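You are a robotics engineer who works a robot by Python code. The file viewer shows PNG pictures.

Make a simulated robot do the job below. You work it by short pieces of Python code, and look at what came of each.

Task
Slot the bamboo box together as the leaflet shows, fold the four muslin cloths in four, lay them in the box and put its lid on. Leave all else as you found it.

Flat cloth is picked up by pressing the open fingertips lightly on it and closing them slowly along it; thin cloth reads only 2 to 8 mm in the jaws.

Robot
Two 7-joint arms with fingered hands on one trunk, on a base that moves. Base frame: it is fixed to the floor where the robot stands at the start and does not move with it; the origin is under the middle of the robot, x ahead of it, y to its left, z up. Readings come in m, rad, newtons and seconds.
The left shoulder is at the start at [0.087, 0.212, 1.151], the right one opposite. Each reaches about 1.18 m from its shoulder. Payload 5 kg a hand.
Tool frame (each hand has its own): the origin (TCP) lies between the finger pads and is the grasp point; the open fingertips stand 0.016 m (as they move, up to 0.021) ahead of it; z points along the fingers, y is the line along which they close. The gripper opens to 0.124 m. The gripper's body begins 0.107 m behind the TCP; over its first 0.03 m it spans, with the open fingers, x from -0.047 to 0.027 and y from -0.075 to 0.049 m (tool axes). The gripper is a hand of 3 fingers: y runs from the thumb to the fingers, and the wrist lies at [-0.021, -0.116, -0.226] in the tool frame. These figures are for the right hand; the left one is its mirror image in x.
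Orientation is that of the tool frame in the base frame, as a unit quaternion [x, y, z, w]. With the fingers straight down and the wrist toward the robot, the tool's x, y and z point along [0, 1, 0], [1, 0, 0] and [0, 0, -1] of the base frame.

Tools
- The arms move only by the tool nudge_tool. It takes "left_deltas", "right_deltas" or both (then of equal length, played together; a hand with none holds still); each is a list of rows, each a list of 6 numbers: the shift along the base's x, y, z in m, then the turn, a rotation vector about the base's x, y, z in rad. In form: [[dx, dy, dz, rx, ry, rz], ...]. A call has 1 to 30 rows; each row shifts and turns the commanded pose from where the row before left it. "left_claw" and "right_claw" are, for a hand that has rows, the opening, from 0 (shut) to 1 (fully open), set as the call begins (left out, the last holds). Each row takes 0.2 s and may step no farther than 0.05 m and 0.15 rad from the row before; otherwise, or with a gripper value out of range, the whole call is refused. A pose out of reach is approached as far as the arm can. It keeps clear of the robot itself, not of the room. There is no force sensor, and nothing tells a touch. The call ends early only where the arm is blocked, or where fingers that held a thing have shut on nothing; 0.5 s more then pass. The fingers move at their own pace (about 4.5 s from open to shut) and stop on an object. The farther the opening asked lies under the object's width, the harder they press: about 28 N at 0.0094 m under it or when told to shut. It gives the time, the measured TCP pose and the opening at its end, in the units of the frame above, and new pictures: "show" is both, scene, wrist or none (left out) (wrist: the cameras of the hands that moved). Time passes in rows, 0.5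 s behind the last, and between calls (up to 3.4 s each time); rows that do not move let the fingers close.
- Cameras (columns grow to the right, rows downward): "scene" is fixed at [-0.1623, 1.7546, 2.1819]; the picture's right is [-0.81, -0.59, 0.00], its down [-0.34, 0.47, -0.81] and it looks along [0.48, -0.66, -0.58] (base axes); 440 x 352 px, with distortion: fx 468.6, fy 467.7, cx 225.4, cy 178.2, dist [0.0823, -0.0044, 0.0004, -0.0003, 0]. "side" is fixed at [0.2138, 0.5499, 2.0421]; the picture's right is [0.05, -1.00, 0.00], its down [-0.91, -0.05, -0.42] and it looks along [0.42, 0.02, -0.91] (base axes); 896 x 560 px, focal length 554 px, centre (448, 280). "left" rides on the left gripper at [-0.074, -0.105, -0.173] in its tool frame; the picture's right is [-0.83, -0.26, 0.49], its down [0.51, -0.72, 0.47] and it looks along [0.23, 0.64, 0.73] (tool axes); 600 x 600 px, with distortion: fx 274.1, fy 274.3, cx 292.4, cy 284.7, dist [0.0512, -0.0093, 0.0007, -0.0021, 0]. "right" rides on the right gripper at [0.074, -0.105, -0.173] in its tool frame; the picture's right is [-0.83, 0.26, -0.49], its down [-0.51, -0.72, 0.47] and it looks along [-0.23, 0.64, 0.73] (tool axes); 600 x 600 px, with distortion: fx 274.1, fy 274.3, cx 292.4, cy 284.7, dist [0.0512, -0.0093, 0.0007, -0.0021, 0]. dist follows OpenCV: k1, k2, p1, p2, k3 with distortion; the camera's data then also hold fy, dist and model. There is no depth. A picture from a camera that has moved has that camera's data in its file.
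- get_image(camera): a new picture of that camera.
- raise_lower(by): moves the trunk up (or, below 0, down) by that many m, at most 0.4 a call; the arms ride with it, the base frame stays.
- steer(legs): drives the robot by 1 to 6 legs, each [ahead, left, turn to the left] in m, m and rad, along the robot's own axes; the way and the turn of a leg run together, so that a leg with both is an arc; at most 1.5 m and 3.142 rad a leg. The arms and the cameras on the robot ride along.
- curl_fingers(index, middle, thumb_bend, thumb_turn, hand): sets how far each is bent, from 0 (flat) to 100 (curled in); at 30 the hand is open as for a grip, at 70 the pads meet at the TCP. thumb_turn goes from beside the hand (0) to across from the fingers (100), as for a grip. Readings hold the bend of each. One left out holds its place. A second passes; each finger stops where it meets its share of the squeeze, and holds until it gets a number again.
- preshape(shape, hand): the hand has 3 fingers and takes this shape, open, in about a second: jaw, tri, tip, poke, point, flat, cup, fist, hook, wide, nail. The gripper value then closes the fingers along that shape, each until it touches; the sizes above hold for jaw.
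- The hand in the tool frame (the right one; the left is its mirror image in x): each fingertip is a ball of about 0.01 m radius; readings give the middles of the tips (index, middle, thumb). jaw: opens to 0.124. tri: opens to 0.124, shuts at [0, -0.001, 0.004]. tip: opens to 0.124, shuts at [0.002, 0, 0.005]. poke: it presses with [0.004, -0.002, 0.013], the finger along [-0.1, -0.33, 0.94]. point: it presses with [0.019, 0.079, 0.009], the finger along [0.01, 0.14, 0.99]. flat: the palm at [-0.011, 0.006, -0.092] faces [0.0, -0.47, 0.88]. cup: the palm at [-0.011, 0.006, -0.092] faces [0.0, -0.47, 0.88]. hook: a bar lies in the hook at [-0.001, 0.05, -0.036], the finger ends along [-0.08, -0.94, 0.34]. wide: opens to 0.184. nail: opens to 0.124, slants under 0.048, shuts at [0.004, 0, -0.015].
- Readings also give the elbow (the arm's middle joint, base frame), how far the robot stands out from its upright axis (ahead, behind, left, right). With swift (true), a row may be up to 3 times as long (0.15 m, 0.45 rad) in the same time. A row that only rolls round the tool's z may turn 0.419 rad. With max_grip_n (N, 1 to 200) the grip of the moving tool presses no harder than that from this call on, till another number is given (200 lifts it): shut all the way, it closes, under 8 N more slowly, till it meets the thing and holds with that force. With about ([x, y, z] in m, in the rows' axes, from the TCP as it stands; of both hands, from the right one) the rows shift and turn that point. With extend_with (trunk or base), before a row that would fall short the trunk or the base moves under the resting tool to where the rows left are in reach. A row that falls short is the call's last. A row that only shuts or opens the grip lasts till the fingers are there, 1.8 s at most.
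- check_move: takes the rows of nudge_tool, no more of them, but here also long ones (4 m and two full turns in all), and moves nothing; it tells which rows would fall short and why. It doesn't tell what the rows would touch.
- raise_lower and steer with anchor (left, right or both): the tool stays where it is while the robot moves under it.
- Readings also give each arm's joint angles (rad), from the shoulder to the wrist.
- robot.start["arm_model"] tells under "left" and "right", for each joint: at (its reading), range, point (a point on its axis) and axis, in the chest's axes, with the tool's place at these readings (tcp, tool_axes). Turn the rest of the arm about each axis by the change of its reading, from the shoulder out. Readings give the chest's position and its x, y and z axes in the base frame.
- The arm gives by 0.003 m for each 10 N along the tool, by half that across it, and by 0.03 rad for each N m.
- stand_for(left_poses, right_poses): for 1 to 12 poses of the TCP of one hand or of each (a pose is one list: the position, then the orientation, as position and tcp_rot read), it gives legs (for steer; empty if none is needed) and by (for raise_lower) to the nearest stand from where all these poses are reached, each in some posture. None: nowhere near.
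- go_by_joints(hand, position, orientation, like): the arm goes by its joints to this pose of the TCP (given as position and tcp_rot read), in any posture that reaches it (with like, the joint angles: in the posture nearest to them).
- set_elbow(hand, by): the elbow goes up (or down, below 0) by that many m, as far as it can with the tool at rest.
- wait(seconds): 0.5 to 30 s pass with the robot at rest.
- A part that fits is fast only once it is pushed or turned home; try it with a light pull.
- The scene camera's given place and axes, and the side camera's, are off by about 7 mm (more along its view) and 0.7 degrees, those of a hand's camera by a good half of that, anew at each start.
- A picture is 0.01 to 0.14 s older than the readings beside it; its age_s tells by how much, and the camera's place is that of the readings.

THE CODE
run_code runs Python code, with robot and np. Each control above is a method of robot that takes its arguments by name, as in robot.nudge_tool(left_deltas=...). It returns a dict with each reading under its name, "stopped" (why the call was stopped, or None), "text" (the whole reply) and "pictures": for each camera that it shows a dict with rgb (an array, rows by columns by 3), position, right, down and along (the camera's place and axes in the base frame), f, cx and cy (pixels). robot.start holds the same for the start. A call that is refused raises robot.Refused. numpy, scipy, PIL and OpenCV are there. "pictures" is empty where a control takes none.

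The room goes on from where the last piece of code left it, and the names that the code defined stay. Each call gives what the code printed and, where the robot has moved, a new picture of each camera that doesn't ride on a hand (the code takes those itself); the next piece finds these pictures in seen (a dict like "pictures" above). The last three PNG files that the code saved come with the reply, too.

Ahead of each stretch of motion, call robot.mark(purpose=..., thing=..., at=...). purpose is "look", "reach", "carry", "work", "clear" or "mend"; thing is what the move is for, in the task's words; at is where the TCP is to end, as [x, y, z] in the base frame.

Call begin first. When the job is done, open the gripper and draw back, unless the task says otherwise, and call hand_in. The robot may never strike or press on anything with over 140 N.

Request:
begin()

```text
The code runs in /workdir/runs/start0.
t: 0.0
left_position: [0.5584, 0.5774, 1.2355]
left_tcp_rot: [0.706, 0.708, 0.004, 0.0]
left_finger_gap: 0.1237
left_shape: jaw
left_bend: [30.0, 30.0, 30.0, 97.0]
left_fingertips: [[-0.0097, 0.0703, 0.0047], [0.0151, 0.0711, 0.0045], [-0.0006, -0.0716, 0.0023]]
left_joint angles: [0.75, 1.573, 0.539, 1.862, 1.587, -1.634, 0.291]
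left_elbow: [0.1138, 0.6899, 1.1761]
right_position: [0.6427, 0.0545, 1.311]
right_tcp_rot: [0.708, 0.706, 0.004, 0.001]
right_finger_gap: 0.1237
right_shape: jaw
right_bend: [30.0, 30.0, 30.0, 97.0]
right_fingertips: [[0.0091, 0.071, 0.0033], [-0.0166, 0.0728, 0.005], [-0.0002, -0.0724, 0.0013]]
right_joint angles: [2.7, 0.438, -1.37, 1.791, 1.52, -1.745, 1.346]
right_elbow: [0.4642, -0.3831, 1.394]
trunk travel left (down, up): [-0.344, 0.22]
robot x, y, heading: [0.0021, 0.0011, 0.0]
stands out: [0.74, 0.29, 0.76, 0.46]
chest position: [0.0705, -0.0001, 1.1622]
chest axes: [[0.8399, -0.0001, -0.5427], [0.0001, 1.0, 0.0], [0.5427, 0.0, 0.8399]]
at 0 s; pictures: scene, side
```

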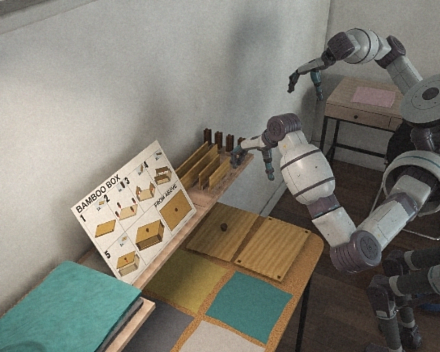

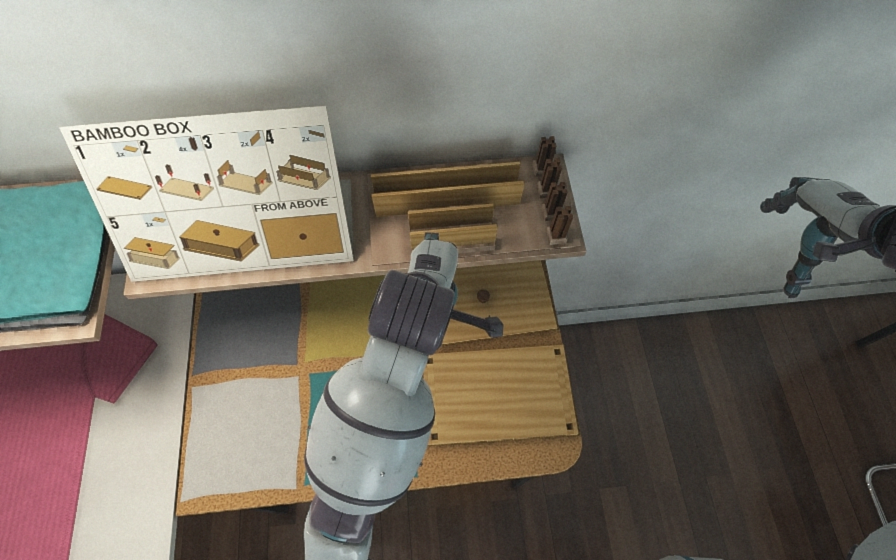

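```python
from PIL import Image
import json
print(robot.start.keys())
print(robot.start['arm_model'])
P={}
for c in ['scene','side','left','right']:
    r=robot.get_image(c)
    print(r.keys(), r['text'])
    p=r['pictures'][c]; P[c]=p
    print({k:v for k,v in p.items() if k!='rgb'})
    Image.fromarray(p['rgb']).save(f'{c}0.png')
im=Image.fromarray(P['side']['rgb']).crop((50,90,370,300)).resize((1600,1050),Image.LANCZOS); im.save('leaf.png')
```

```text
dict_keys(['stopped', 'text', 't', 'left_position', 'left_tcp_rot', 'left_finger_gap', 'left_shape', 'left_bend', 'left_fingertips', 'left_joint angles', 'left_elbow', 'right_position', 'right_tcp_rot', 'right_finger_gap', 'right_shape', 'right_bend', 'right_fingertips', 'right_joint angles', 'right_elbow', 'trunk travel left (down, up)', 'robot x, y, heading', 'stands out', 'chest position', 'chest axes', 'pictures', 'arm_model'])
{'left': {'at': [0.74997, 1.57341, 0.53983, 1.86157, 1.58598, -1.63363, 0.29095], 'range': [[-1.15192, 2.96706], [-0.40143, 2.56563], [-2.56563, 2.56563], [0.03491, 2.51327], [-2.86234, 2.86234], [-2.00713, 2.00713], [-3.00197, 3.00197]], 'point': [[0.02, 0.1279, 0.0], [0.02, 0.2117, 0.0], [0.0197, 0.3552, 0.0003], [0.0291, 0.6901, 0.0354], [0.0695, 0.6838, 0.1753], [0.1494, 0.5973, 0.4516], [0.2012, 0.5977, 0.433]], 'axis': [[0.0, -1.0, 0.0], [0.7317, 0.0, 0.6817], [0.0017, -1.0, -0.0019], [0.9608, 0.0022, -0.2772], [-0.2661, 0.2879, -0.92], [-0.0924, -0.9576, -0.2729], [-0.9409, -0.0057, 0.3386]], 'slides': [False, False, False, False, False, False, False], 'tcp': [0.3699, 0.5775, 0.3263], 'tool_axes': [[-0.0049, 1.0, 0.0032], [0.8367, 0.0024, 0.5477], [0.5476, 0.0053, -0.8367]]}, 'right': {'at': [2.7009, 0.43755, -1.36973, 1.79141, 1.51966, -1.74568, 1.34513], 'range': [[-1.15192, 2.96706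], [-0.40143, 2.56563], [-2.56563, 2.56563], [0.03491, 2.51327], [-2.86234, 2.86234], [-2.00713, 2.00713], [-3.00197, 3.00197]], 'point': [[0.02, -0.128, 0.0], [0.02, -0.2117, 0.0], [0.0754, -0.2726, 0.1176], [0.2047, -0.3826, 0.4085], [0.2058, -0.255, 0.479], [0.1794, 0.0329, 0.5602], [0.2312, 0.0329, 0.5416]], 'axis': [[0.0, -1.0, 0.0], [0.9045, 0.0, -0.4266], [0.3864, -0.4238, 0.8192], [-0.9223, -0.1809, 0.3414], [-0.0879, 0.9587, 0.2704], [0.3286, -0.2283, 0.9165], [0.9413, -0.0001, -0.3375]], 'slides': [False, False, False, False, False, False, False], 'tcp': [0.3999, 0.0544, 0.4353], 'tool_axes': [[0.0016, 1.0, 0.0044], [0.836, -0.0038, 0.5487], [0.5487, 0.0028, -0.836]]}}
Traceback (most recent call last):
  File "code1", line 8, in <module>
    r=robot.get_image(c)
TypeError: Robot.__getattr__.<locals>.call() takes 0 positional arguments but 1 was given
at 0 s; pictures: none, as the robot has not moved
```

```python
P={}
for c in ['scene','side','left','right']:
    r=robot.get_image(camera=c)
    print(r.keys(), r['text'])
    p=r['pictures'][c]; P[c]=p
    print({k:v for k,v in p.items() if k!='rgb'})
    Image.fromarray(p['rgb']).save(f'{c}0.png')
im=Image.fromarray(P['side']['rgb']).crop((50,90,370,300)).resize((1600,1050),Image.LANCZOS); im.save('leaf.png')
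```

```text
dict_keys(['stopped', 'text', 'taken', 'pictures']) taken
{'position': array([-0.1623,  1.7546,  2.1819]), 'right': array([-0.8074, -0.59  ,  0.    ]), 'down': array([-0.3428,  0.4691, -0.8139]), 'along': array([ 0.4802, -0.6571, -0.581 ]), 'f': 468.6, 'cx': 225.4, 'cy': 178.2, 'fy': 467.7, 'dist': array([ 0.0823, -0.0044,  0.0004, -0.0003,  0.    ]), 'model': 'radial', 'age_s': 0.038}
dict_keys(['stopped', 'text', 'taken', 'pictures']) taken
{'position': array([0.2138, 0.5499, 2.0421]), 'right': array([ 0.0518, -0.9987,  0.    ]), 'down': array([-0.9054, -0.0469, -0.422 ]), 'along': array([ 0.4214,  0.0218, -0.9066]), 'f': 553.8, 'cx': 448.0, 'cy': 280.0, 'age_s': 0.055}
dict_keys(['stopped', 'text', 'taken', 'pictures']) taken
{'position': array([0.452 , 0.5023, 1.4073]), 'right': array([-0.257 , -0.8281, -0.4983]), 'down': array([-0.7205,  0.5078, -0.4721]), 'along': array([ 0.644 ,  0.2377, -0.7272]), 'f': 274.1, 'cx': 292.4, 'cy': 284.7, 'fy': 274.3, 'dist': array([ 0.0512, -0.0093,  0.0007, -0.0021,  0.    ]), 'model': 'radial', 'age_s': 0.023}
dict_keys(['stopped', 'text', 'taken', 'pictures']) taken
{'position': array([0.5361, 0.1282, 1.4839]), 'right': array([ 0.2559, -0.8325,  0.4914]), 'down': array([-0.7202, -0.5032, -0.4775]), 'along': array([ 0.6448, -0.2318, -0.7284]), 'f': 274.1, 'cx': 292.4, 'cy': 284.7, 'fy': 274.3, 'dist': array([ 0.0512, -0.0093,  0.0007, -0.0021,  0.    ]), 'model': 'radial', 'age_s': 0.032}
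at 0 s; pictures: left0.png, right0.png, leaf.png
```

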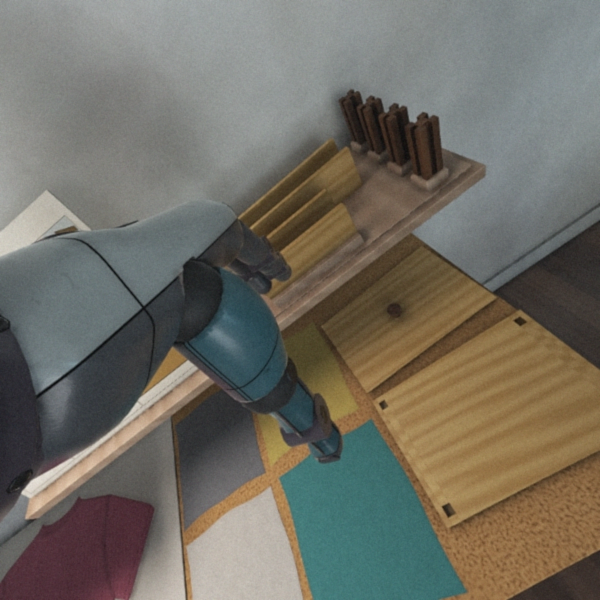

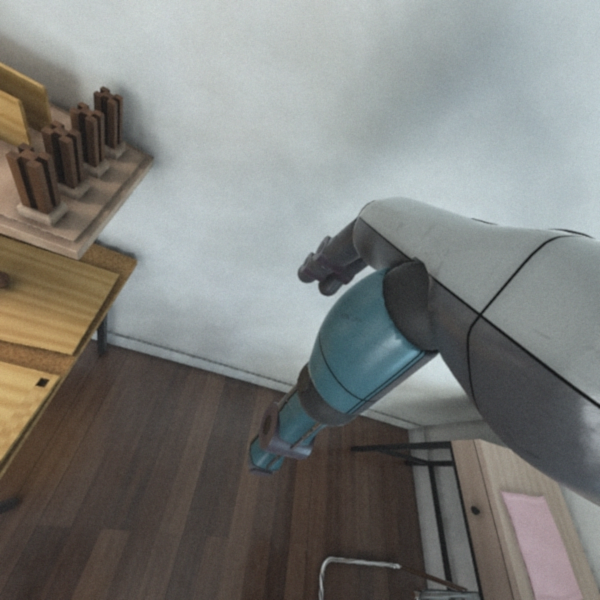

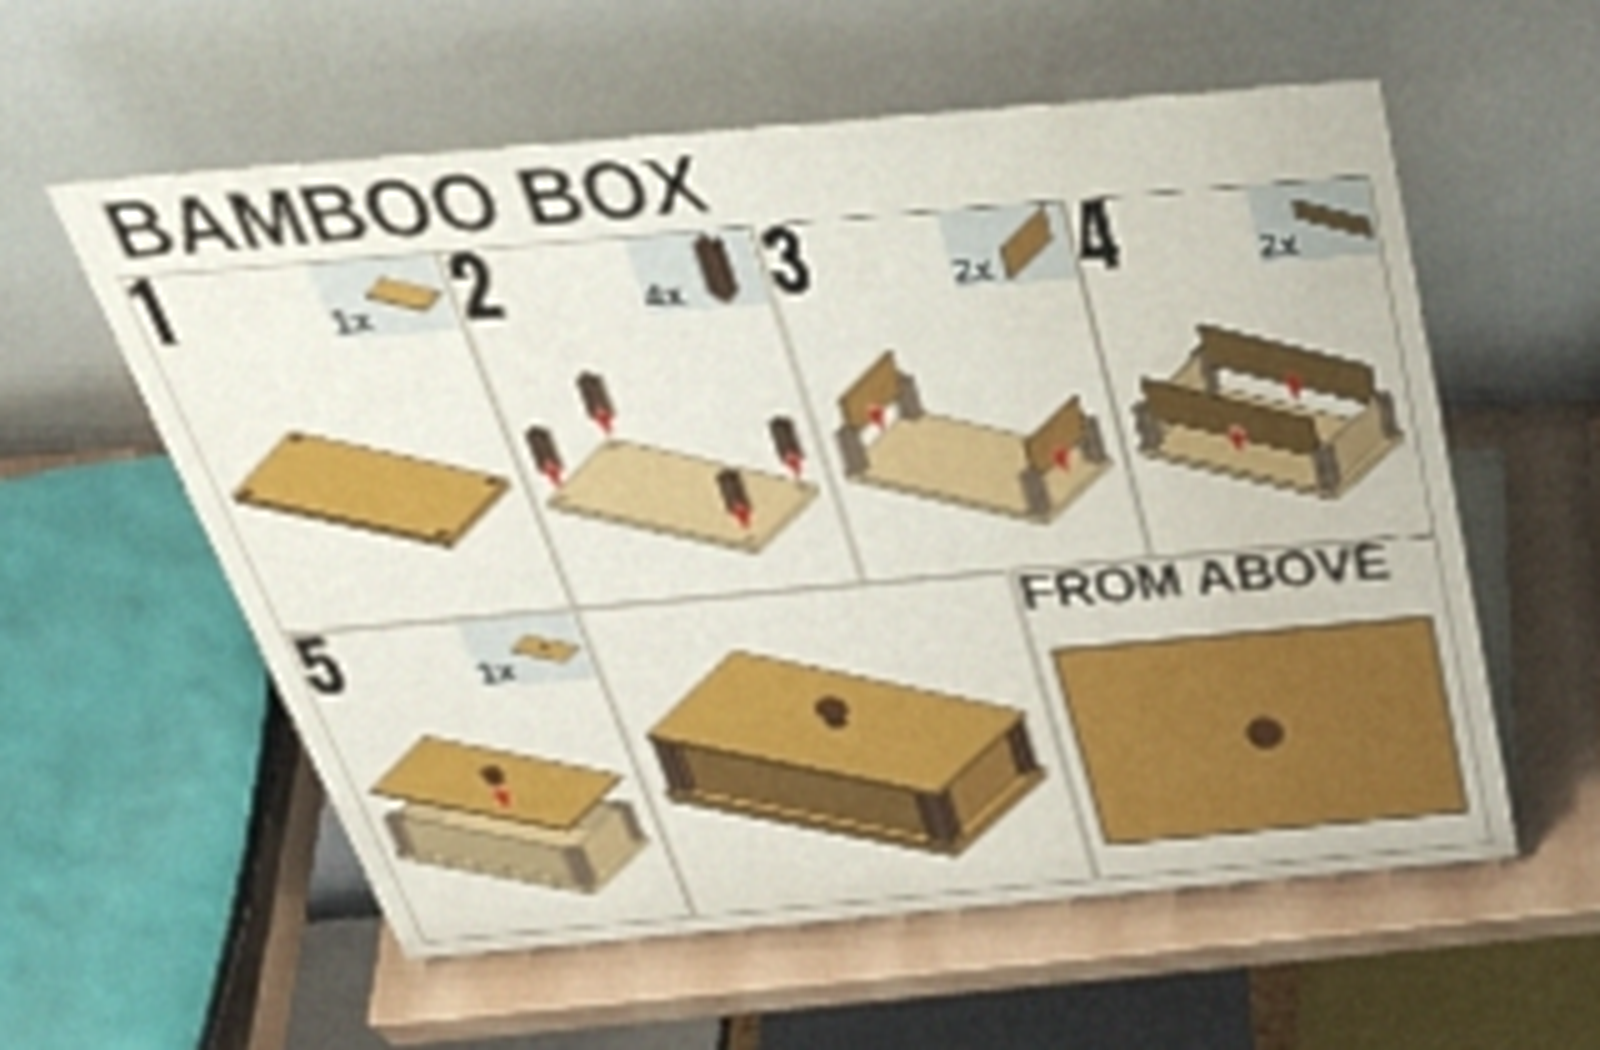

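```python
import cv2
from PIL import ImageDraw
from scipy.spatial.transform import Rotation as Rot
np.set_printoptions(precision=4,suppress=True,linewidth=160)
def grab(c,n=6):
    ims=[];p=None
    for i in range(n):
        p=robot.get_image(camera=c)['pictures'][c]; ims.append(p['rgb'].astype(np.float32))
    p=dict(p); p['rgb']=np.clip(np.mean(ims,0),0,255).round().astype(np.uint8); return p
def Kd(p):
    K=np.array([[p['f'],0,p['cx']],[0,p.get('fy',p['f']),p['cy']],[0,0,1.]]); d=np.array(p.get('dist',np.zeros(5)),float); return K,d
def Rc(p):
    R=np.array([p['right'],p['down'],p['along']],float); u,s,vt=np.linalg.svd(R); return u@vt
def proj(p,X):
    X=np.atleast_2d(np.array(X,float)); K,d=Kd(p); Xc=(X-p['position'])@Rc(p).T
    uv,_=cv2.projectPoints(Xc.reshape(-1,1,3),np.zeros(3),np.zeros(3),K,d); return uv.reshape(-1,2)
def ray(p,uv):
    K,d=Kd(p); n=cv2.undistortPointsIter(np.array(uv,float).reshape(-1,1,2),K,d,None,None,(3,50,1e-9)).reshape(-1,2)
    v=np.c_[n,np.ones(len(n))]@Rc(p); v/=np.linalg.norm(v,axis=1,keepdims=True); return v
def onz(p,uv,z):
    v=ray(p,uv); t=(z-p['position'][2])/v[:,2]; return p['position']+v*t[:,None]
def tri(obs):
    A=np.zeros((3,3));b=np.zeros(3)
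    for p,uv in obs:
        v=ray(p,uv)[0]; M=np.eye(3)-np.outer(v,v); A+=M;b+=M@p['position']
    X=np.linalg.solve(A,b); return X,[np.round(proj(p,X)[0]-uv,1) for p,uv in obs]
def zoom(p,box,s,name,pts=None,step=10,gain=1.0,gamma=1.0,lines=None):
    x0,y0,x1,y1=box
    a=p['rgb'].astype(np.float32)/255; a=np.clip((a*gain),0,1)**gamma
    im=Image.fromarray((a*255).astype(np.uint8)).crop(box).resize(((x1-x0)*s,(y1-y0)*s),Image.BICUBIC)
    d=ImageDraw.Draw(im)
    T=lambda u,v:((u-x0+.5)*s,(v-y0+.5)*s)
    for x in range((x0//step+1)*step,x1,step):
        X=T(x,0)[0]; d.line([X,0,X,8],fill=(255,255,0)); d.text((X+2,8),str(x),fill=(255,255,0))
    for y in range((y0//step+1)*step,y1,step):
        Y=T(0,y)[1]; d.line([0,Y,8,Y],fill=(255,255,0)); d.text((10,Y-5),str(y),fill=(255,255,0))
    if pts is not None:
        for u,v in pts:
            X,Y=T(u,v); d.line([X-4,Y,X+4,Y],fill=(255,0,0)); d.line([X,Y-4,X,Y+4],fill=(255,0,0))
    if lines is not None:
        for L in lines:
            d.line([T(u,v) for u,v in L],fill=(0,255,0))
    im.save(name); return im
P0={c:grab(c,8) for c in ['scene','side','left','right']}
zoom(P0['side'],(360,120,600,280),6,'a.png',gamma=.8)
zoom(P0['left'],(230,70,500,320),5,'b.png',gamma=.7)
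zoom(P0['right'],(0,50,180,280),6,'c.png',gamma=.7)
```

```text
at 0 s; pictures: a.png, b.png, c.png
```

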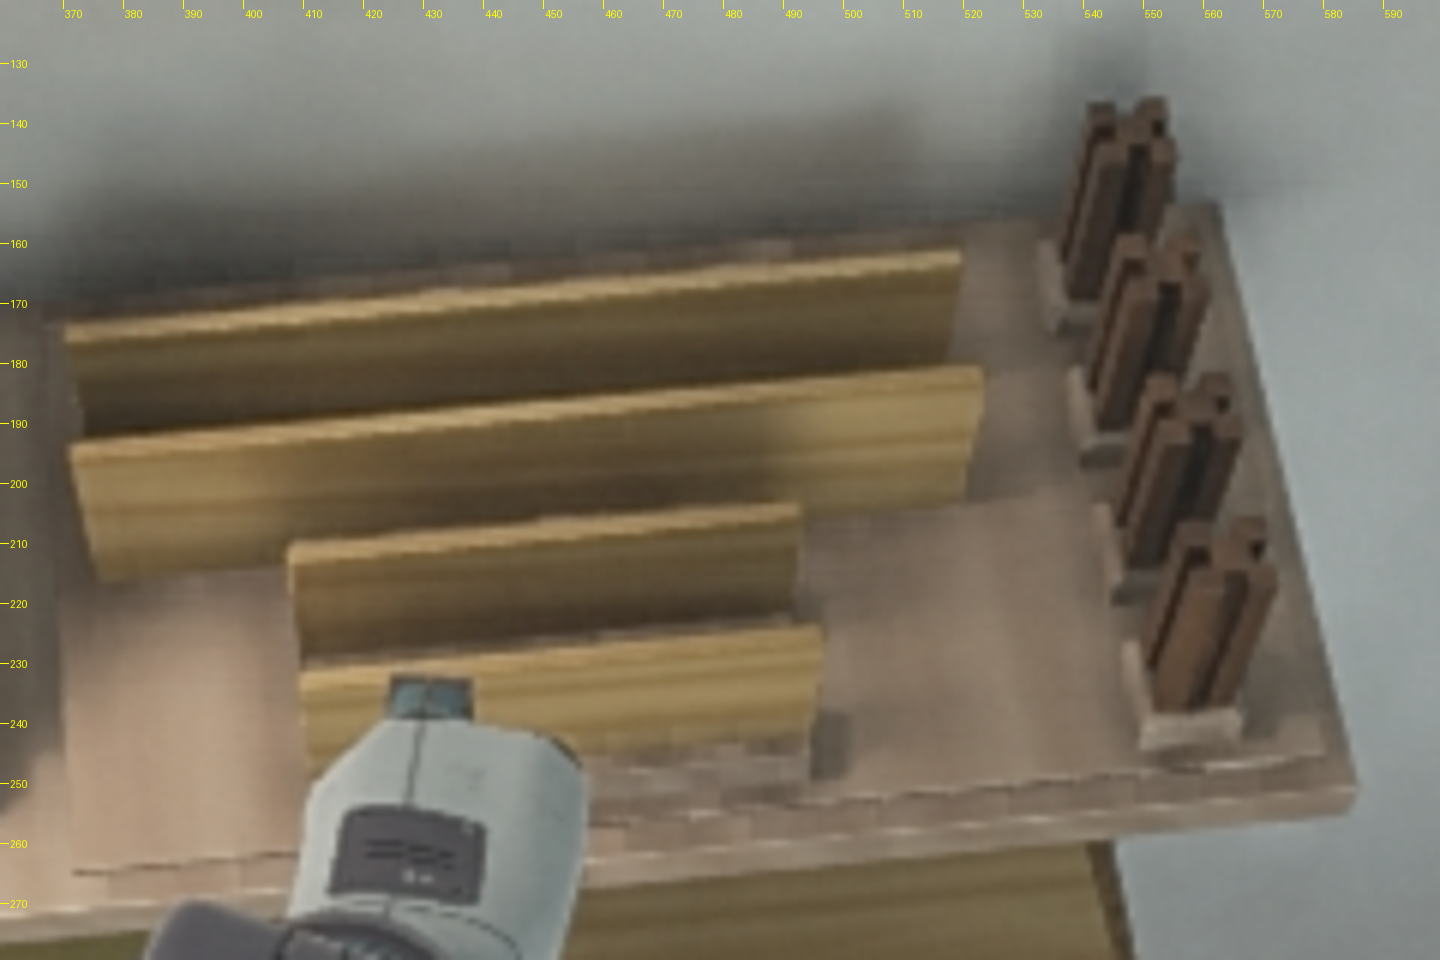

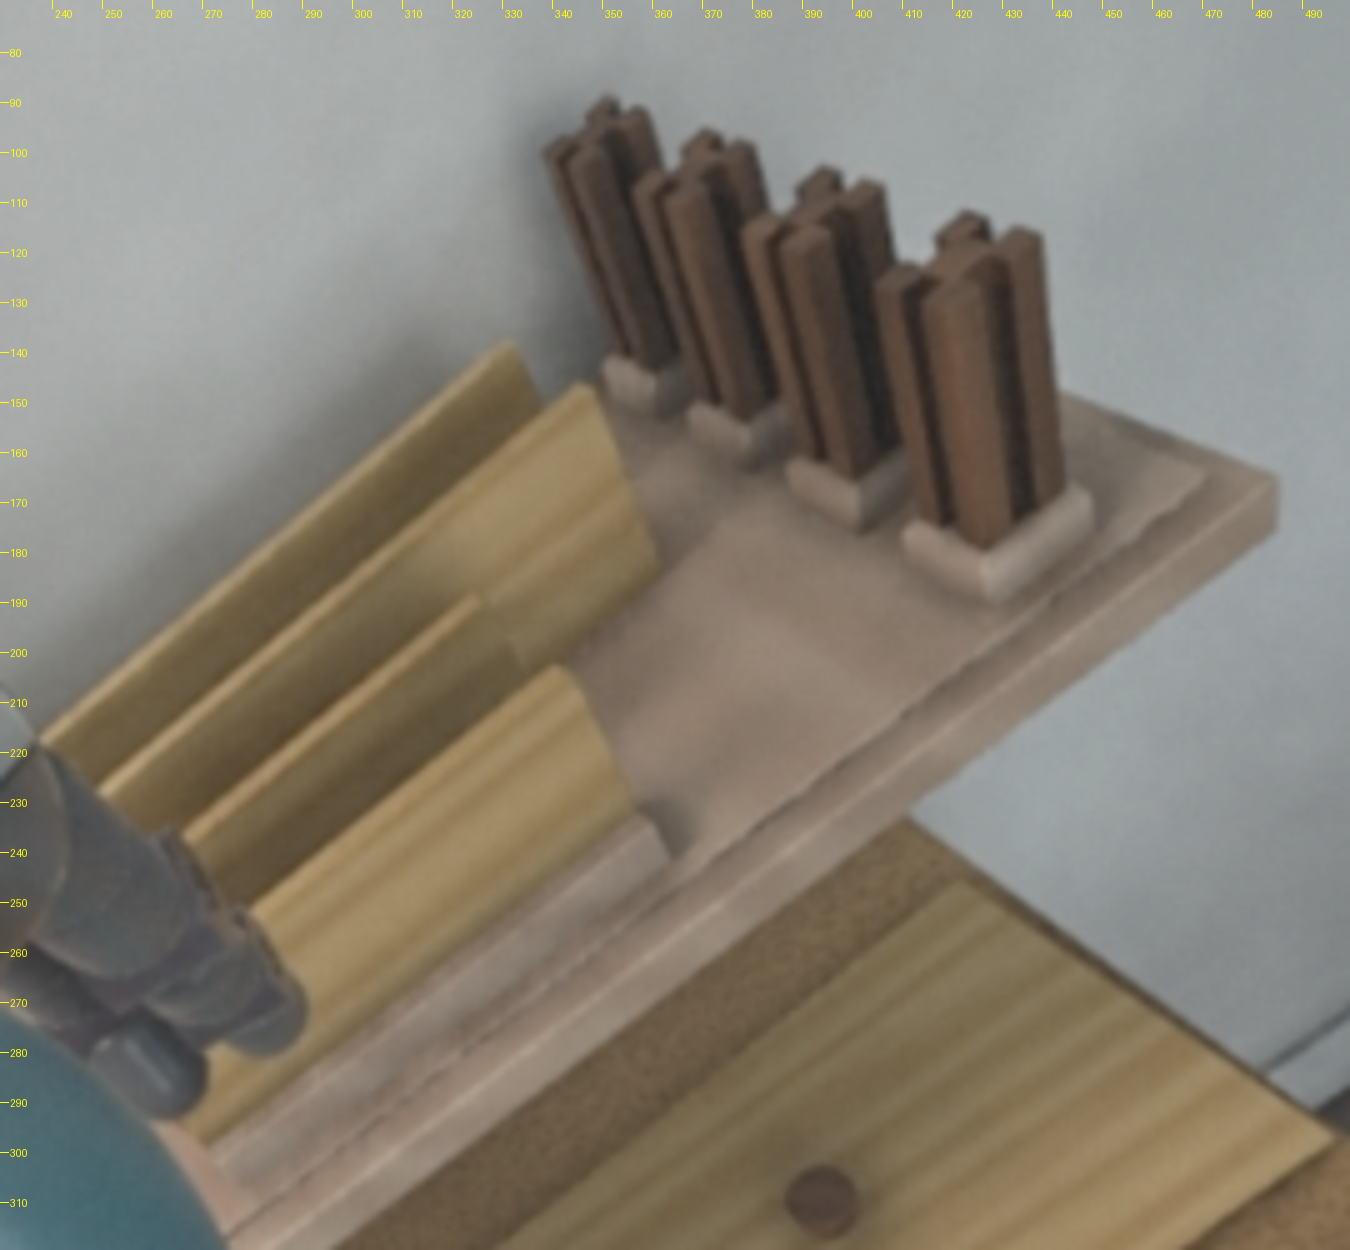

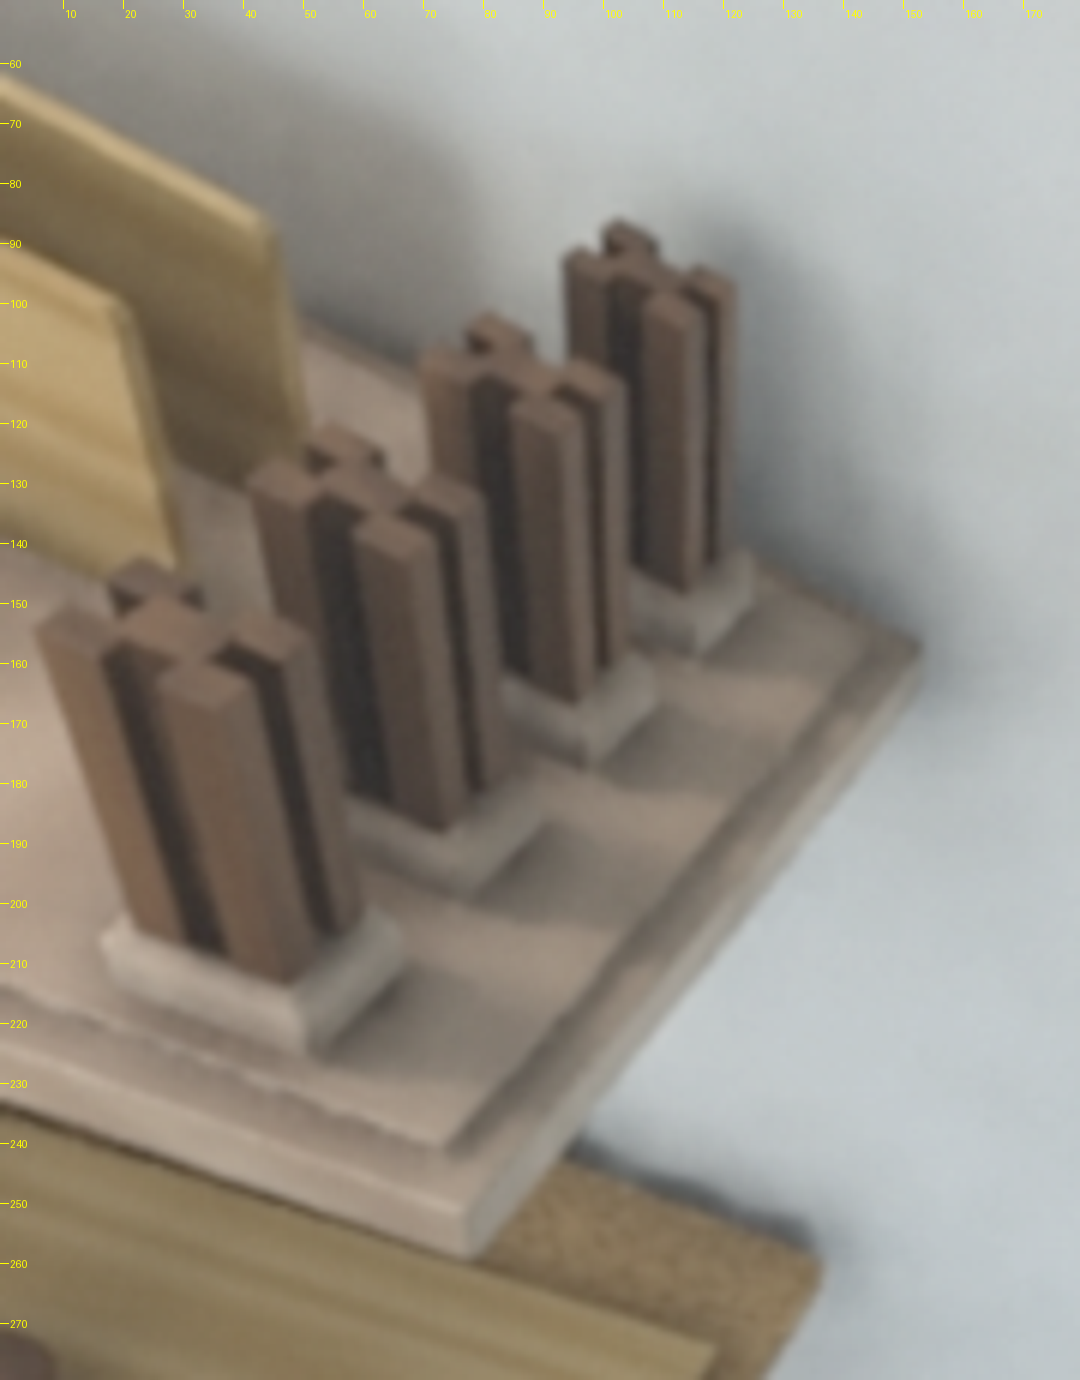

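```python
zoom(P0['side'],(400,240,600,480),6,'a.png',gamma=.8)
zoom(P0['left'],(300,220,600,550),4,'b.png',gamma=.8)
zoom(P0['scene'],(130,110,350,352),6,'c.png',gamma=.7)
```

```text
at 0 s; pictures: a.png, b.png, c.png
```

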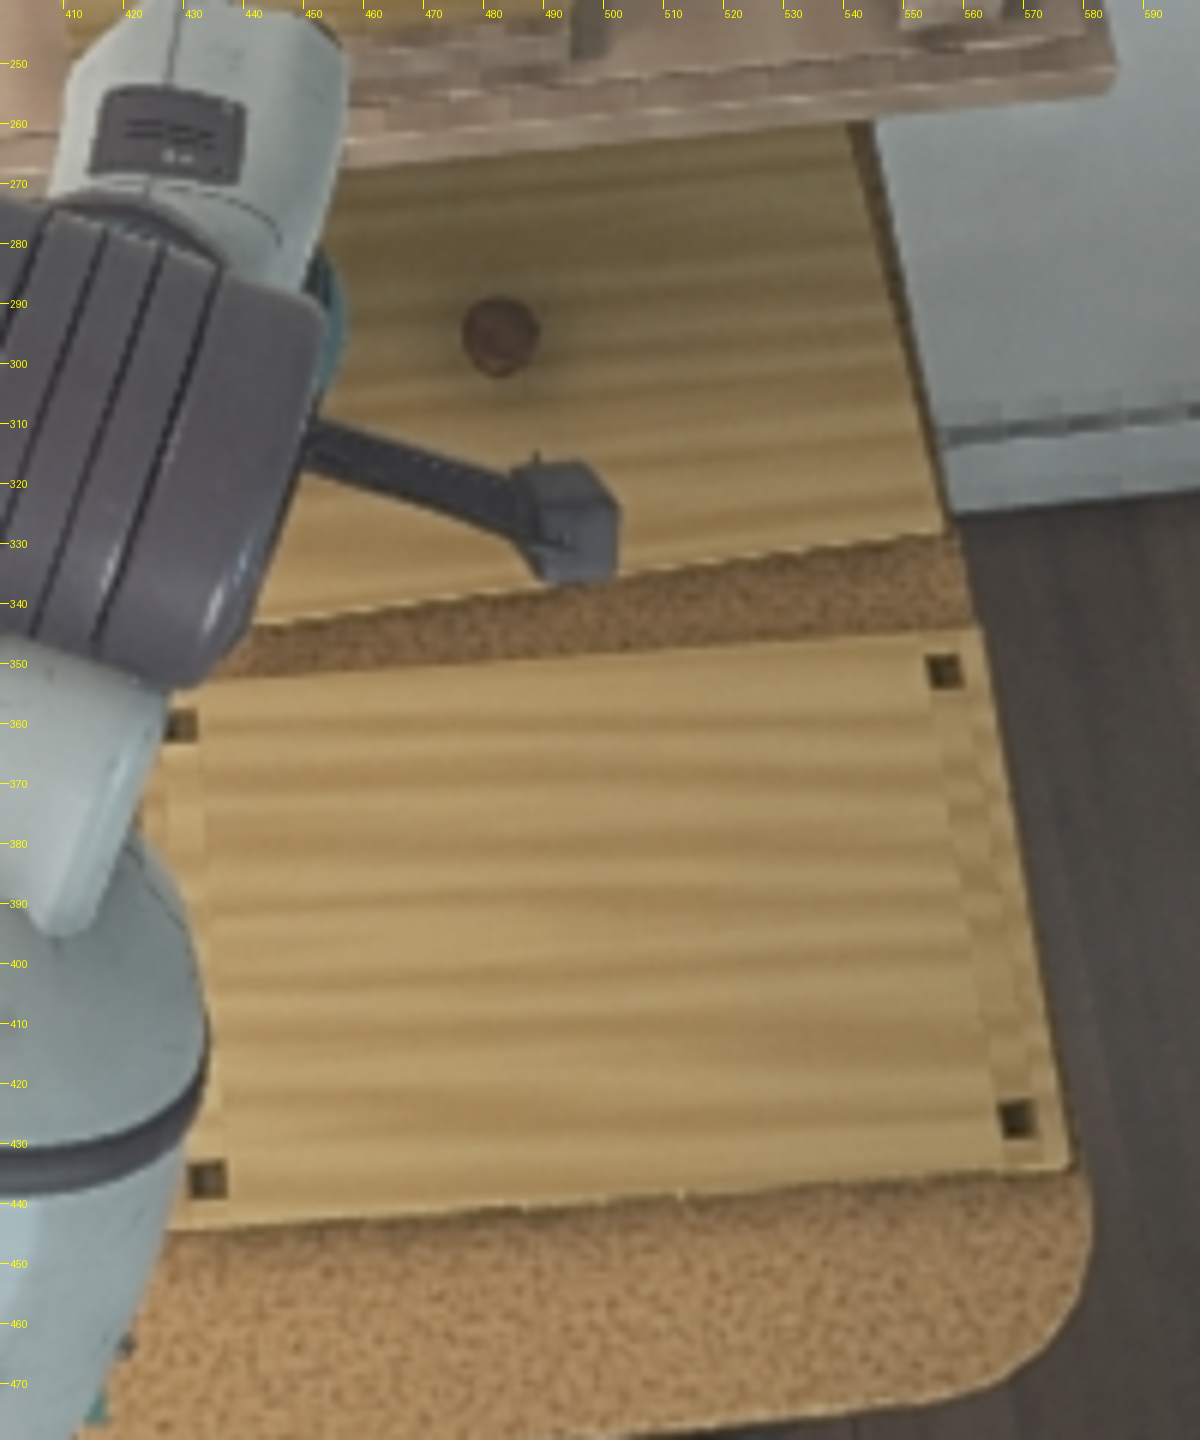

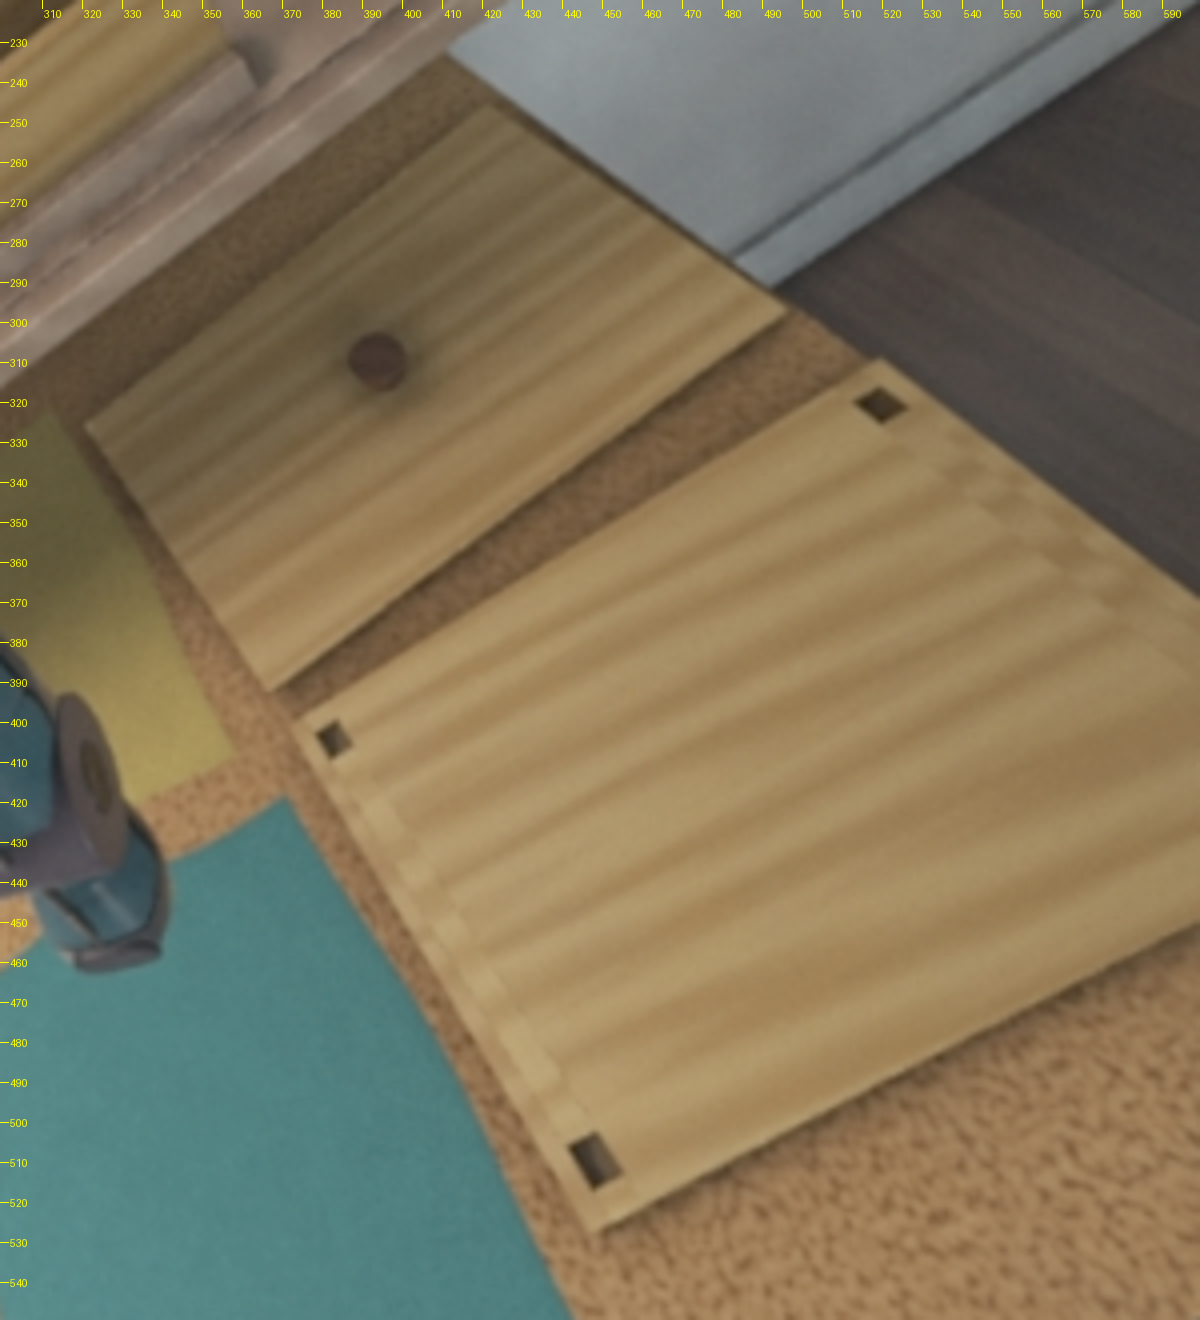

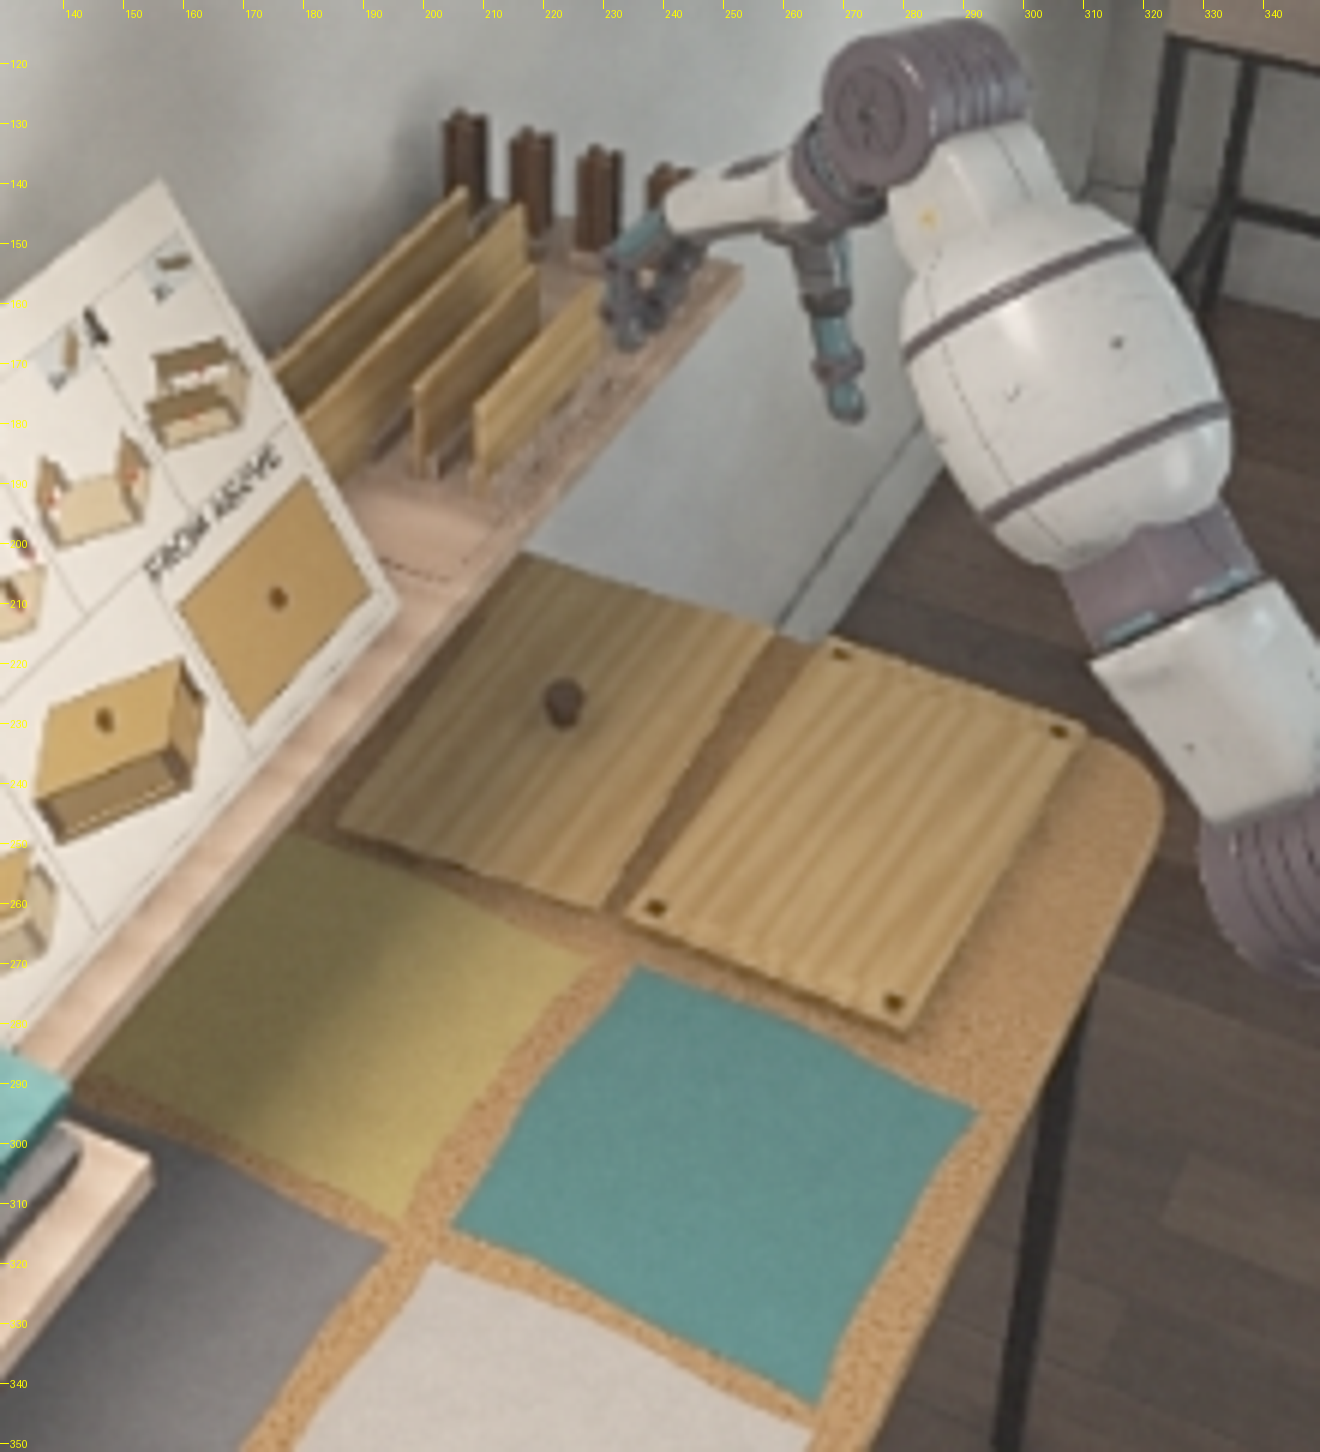

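```python
zoom(P0['side'],(150,260,450,540),4,'a.png',gamma=.8)
zoom(P0['right'],(0,220,160,520),4,'b.png',gamma=.8)
zoom(P0['side'],(90,130,350,280),6,'c.png',gamma=1.2)
```

```text
at 0 s; pictures: a.png, b.png, c.png
```

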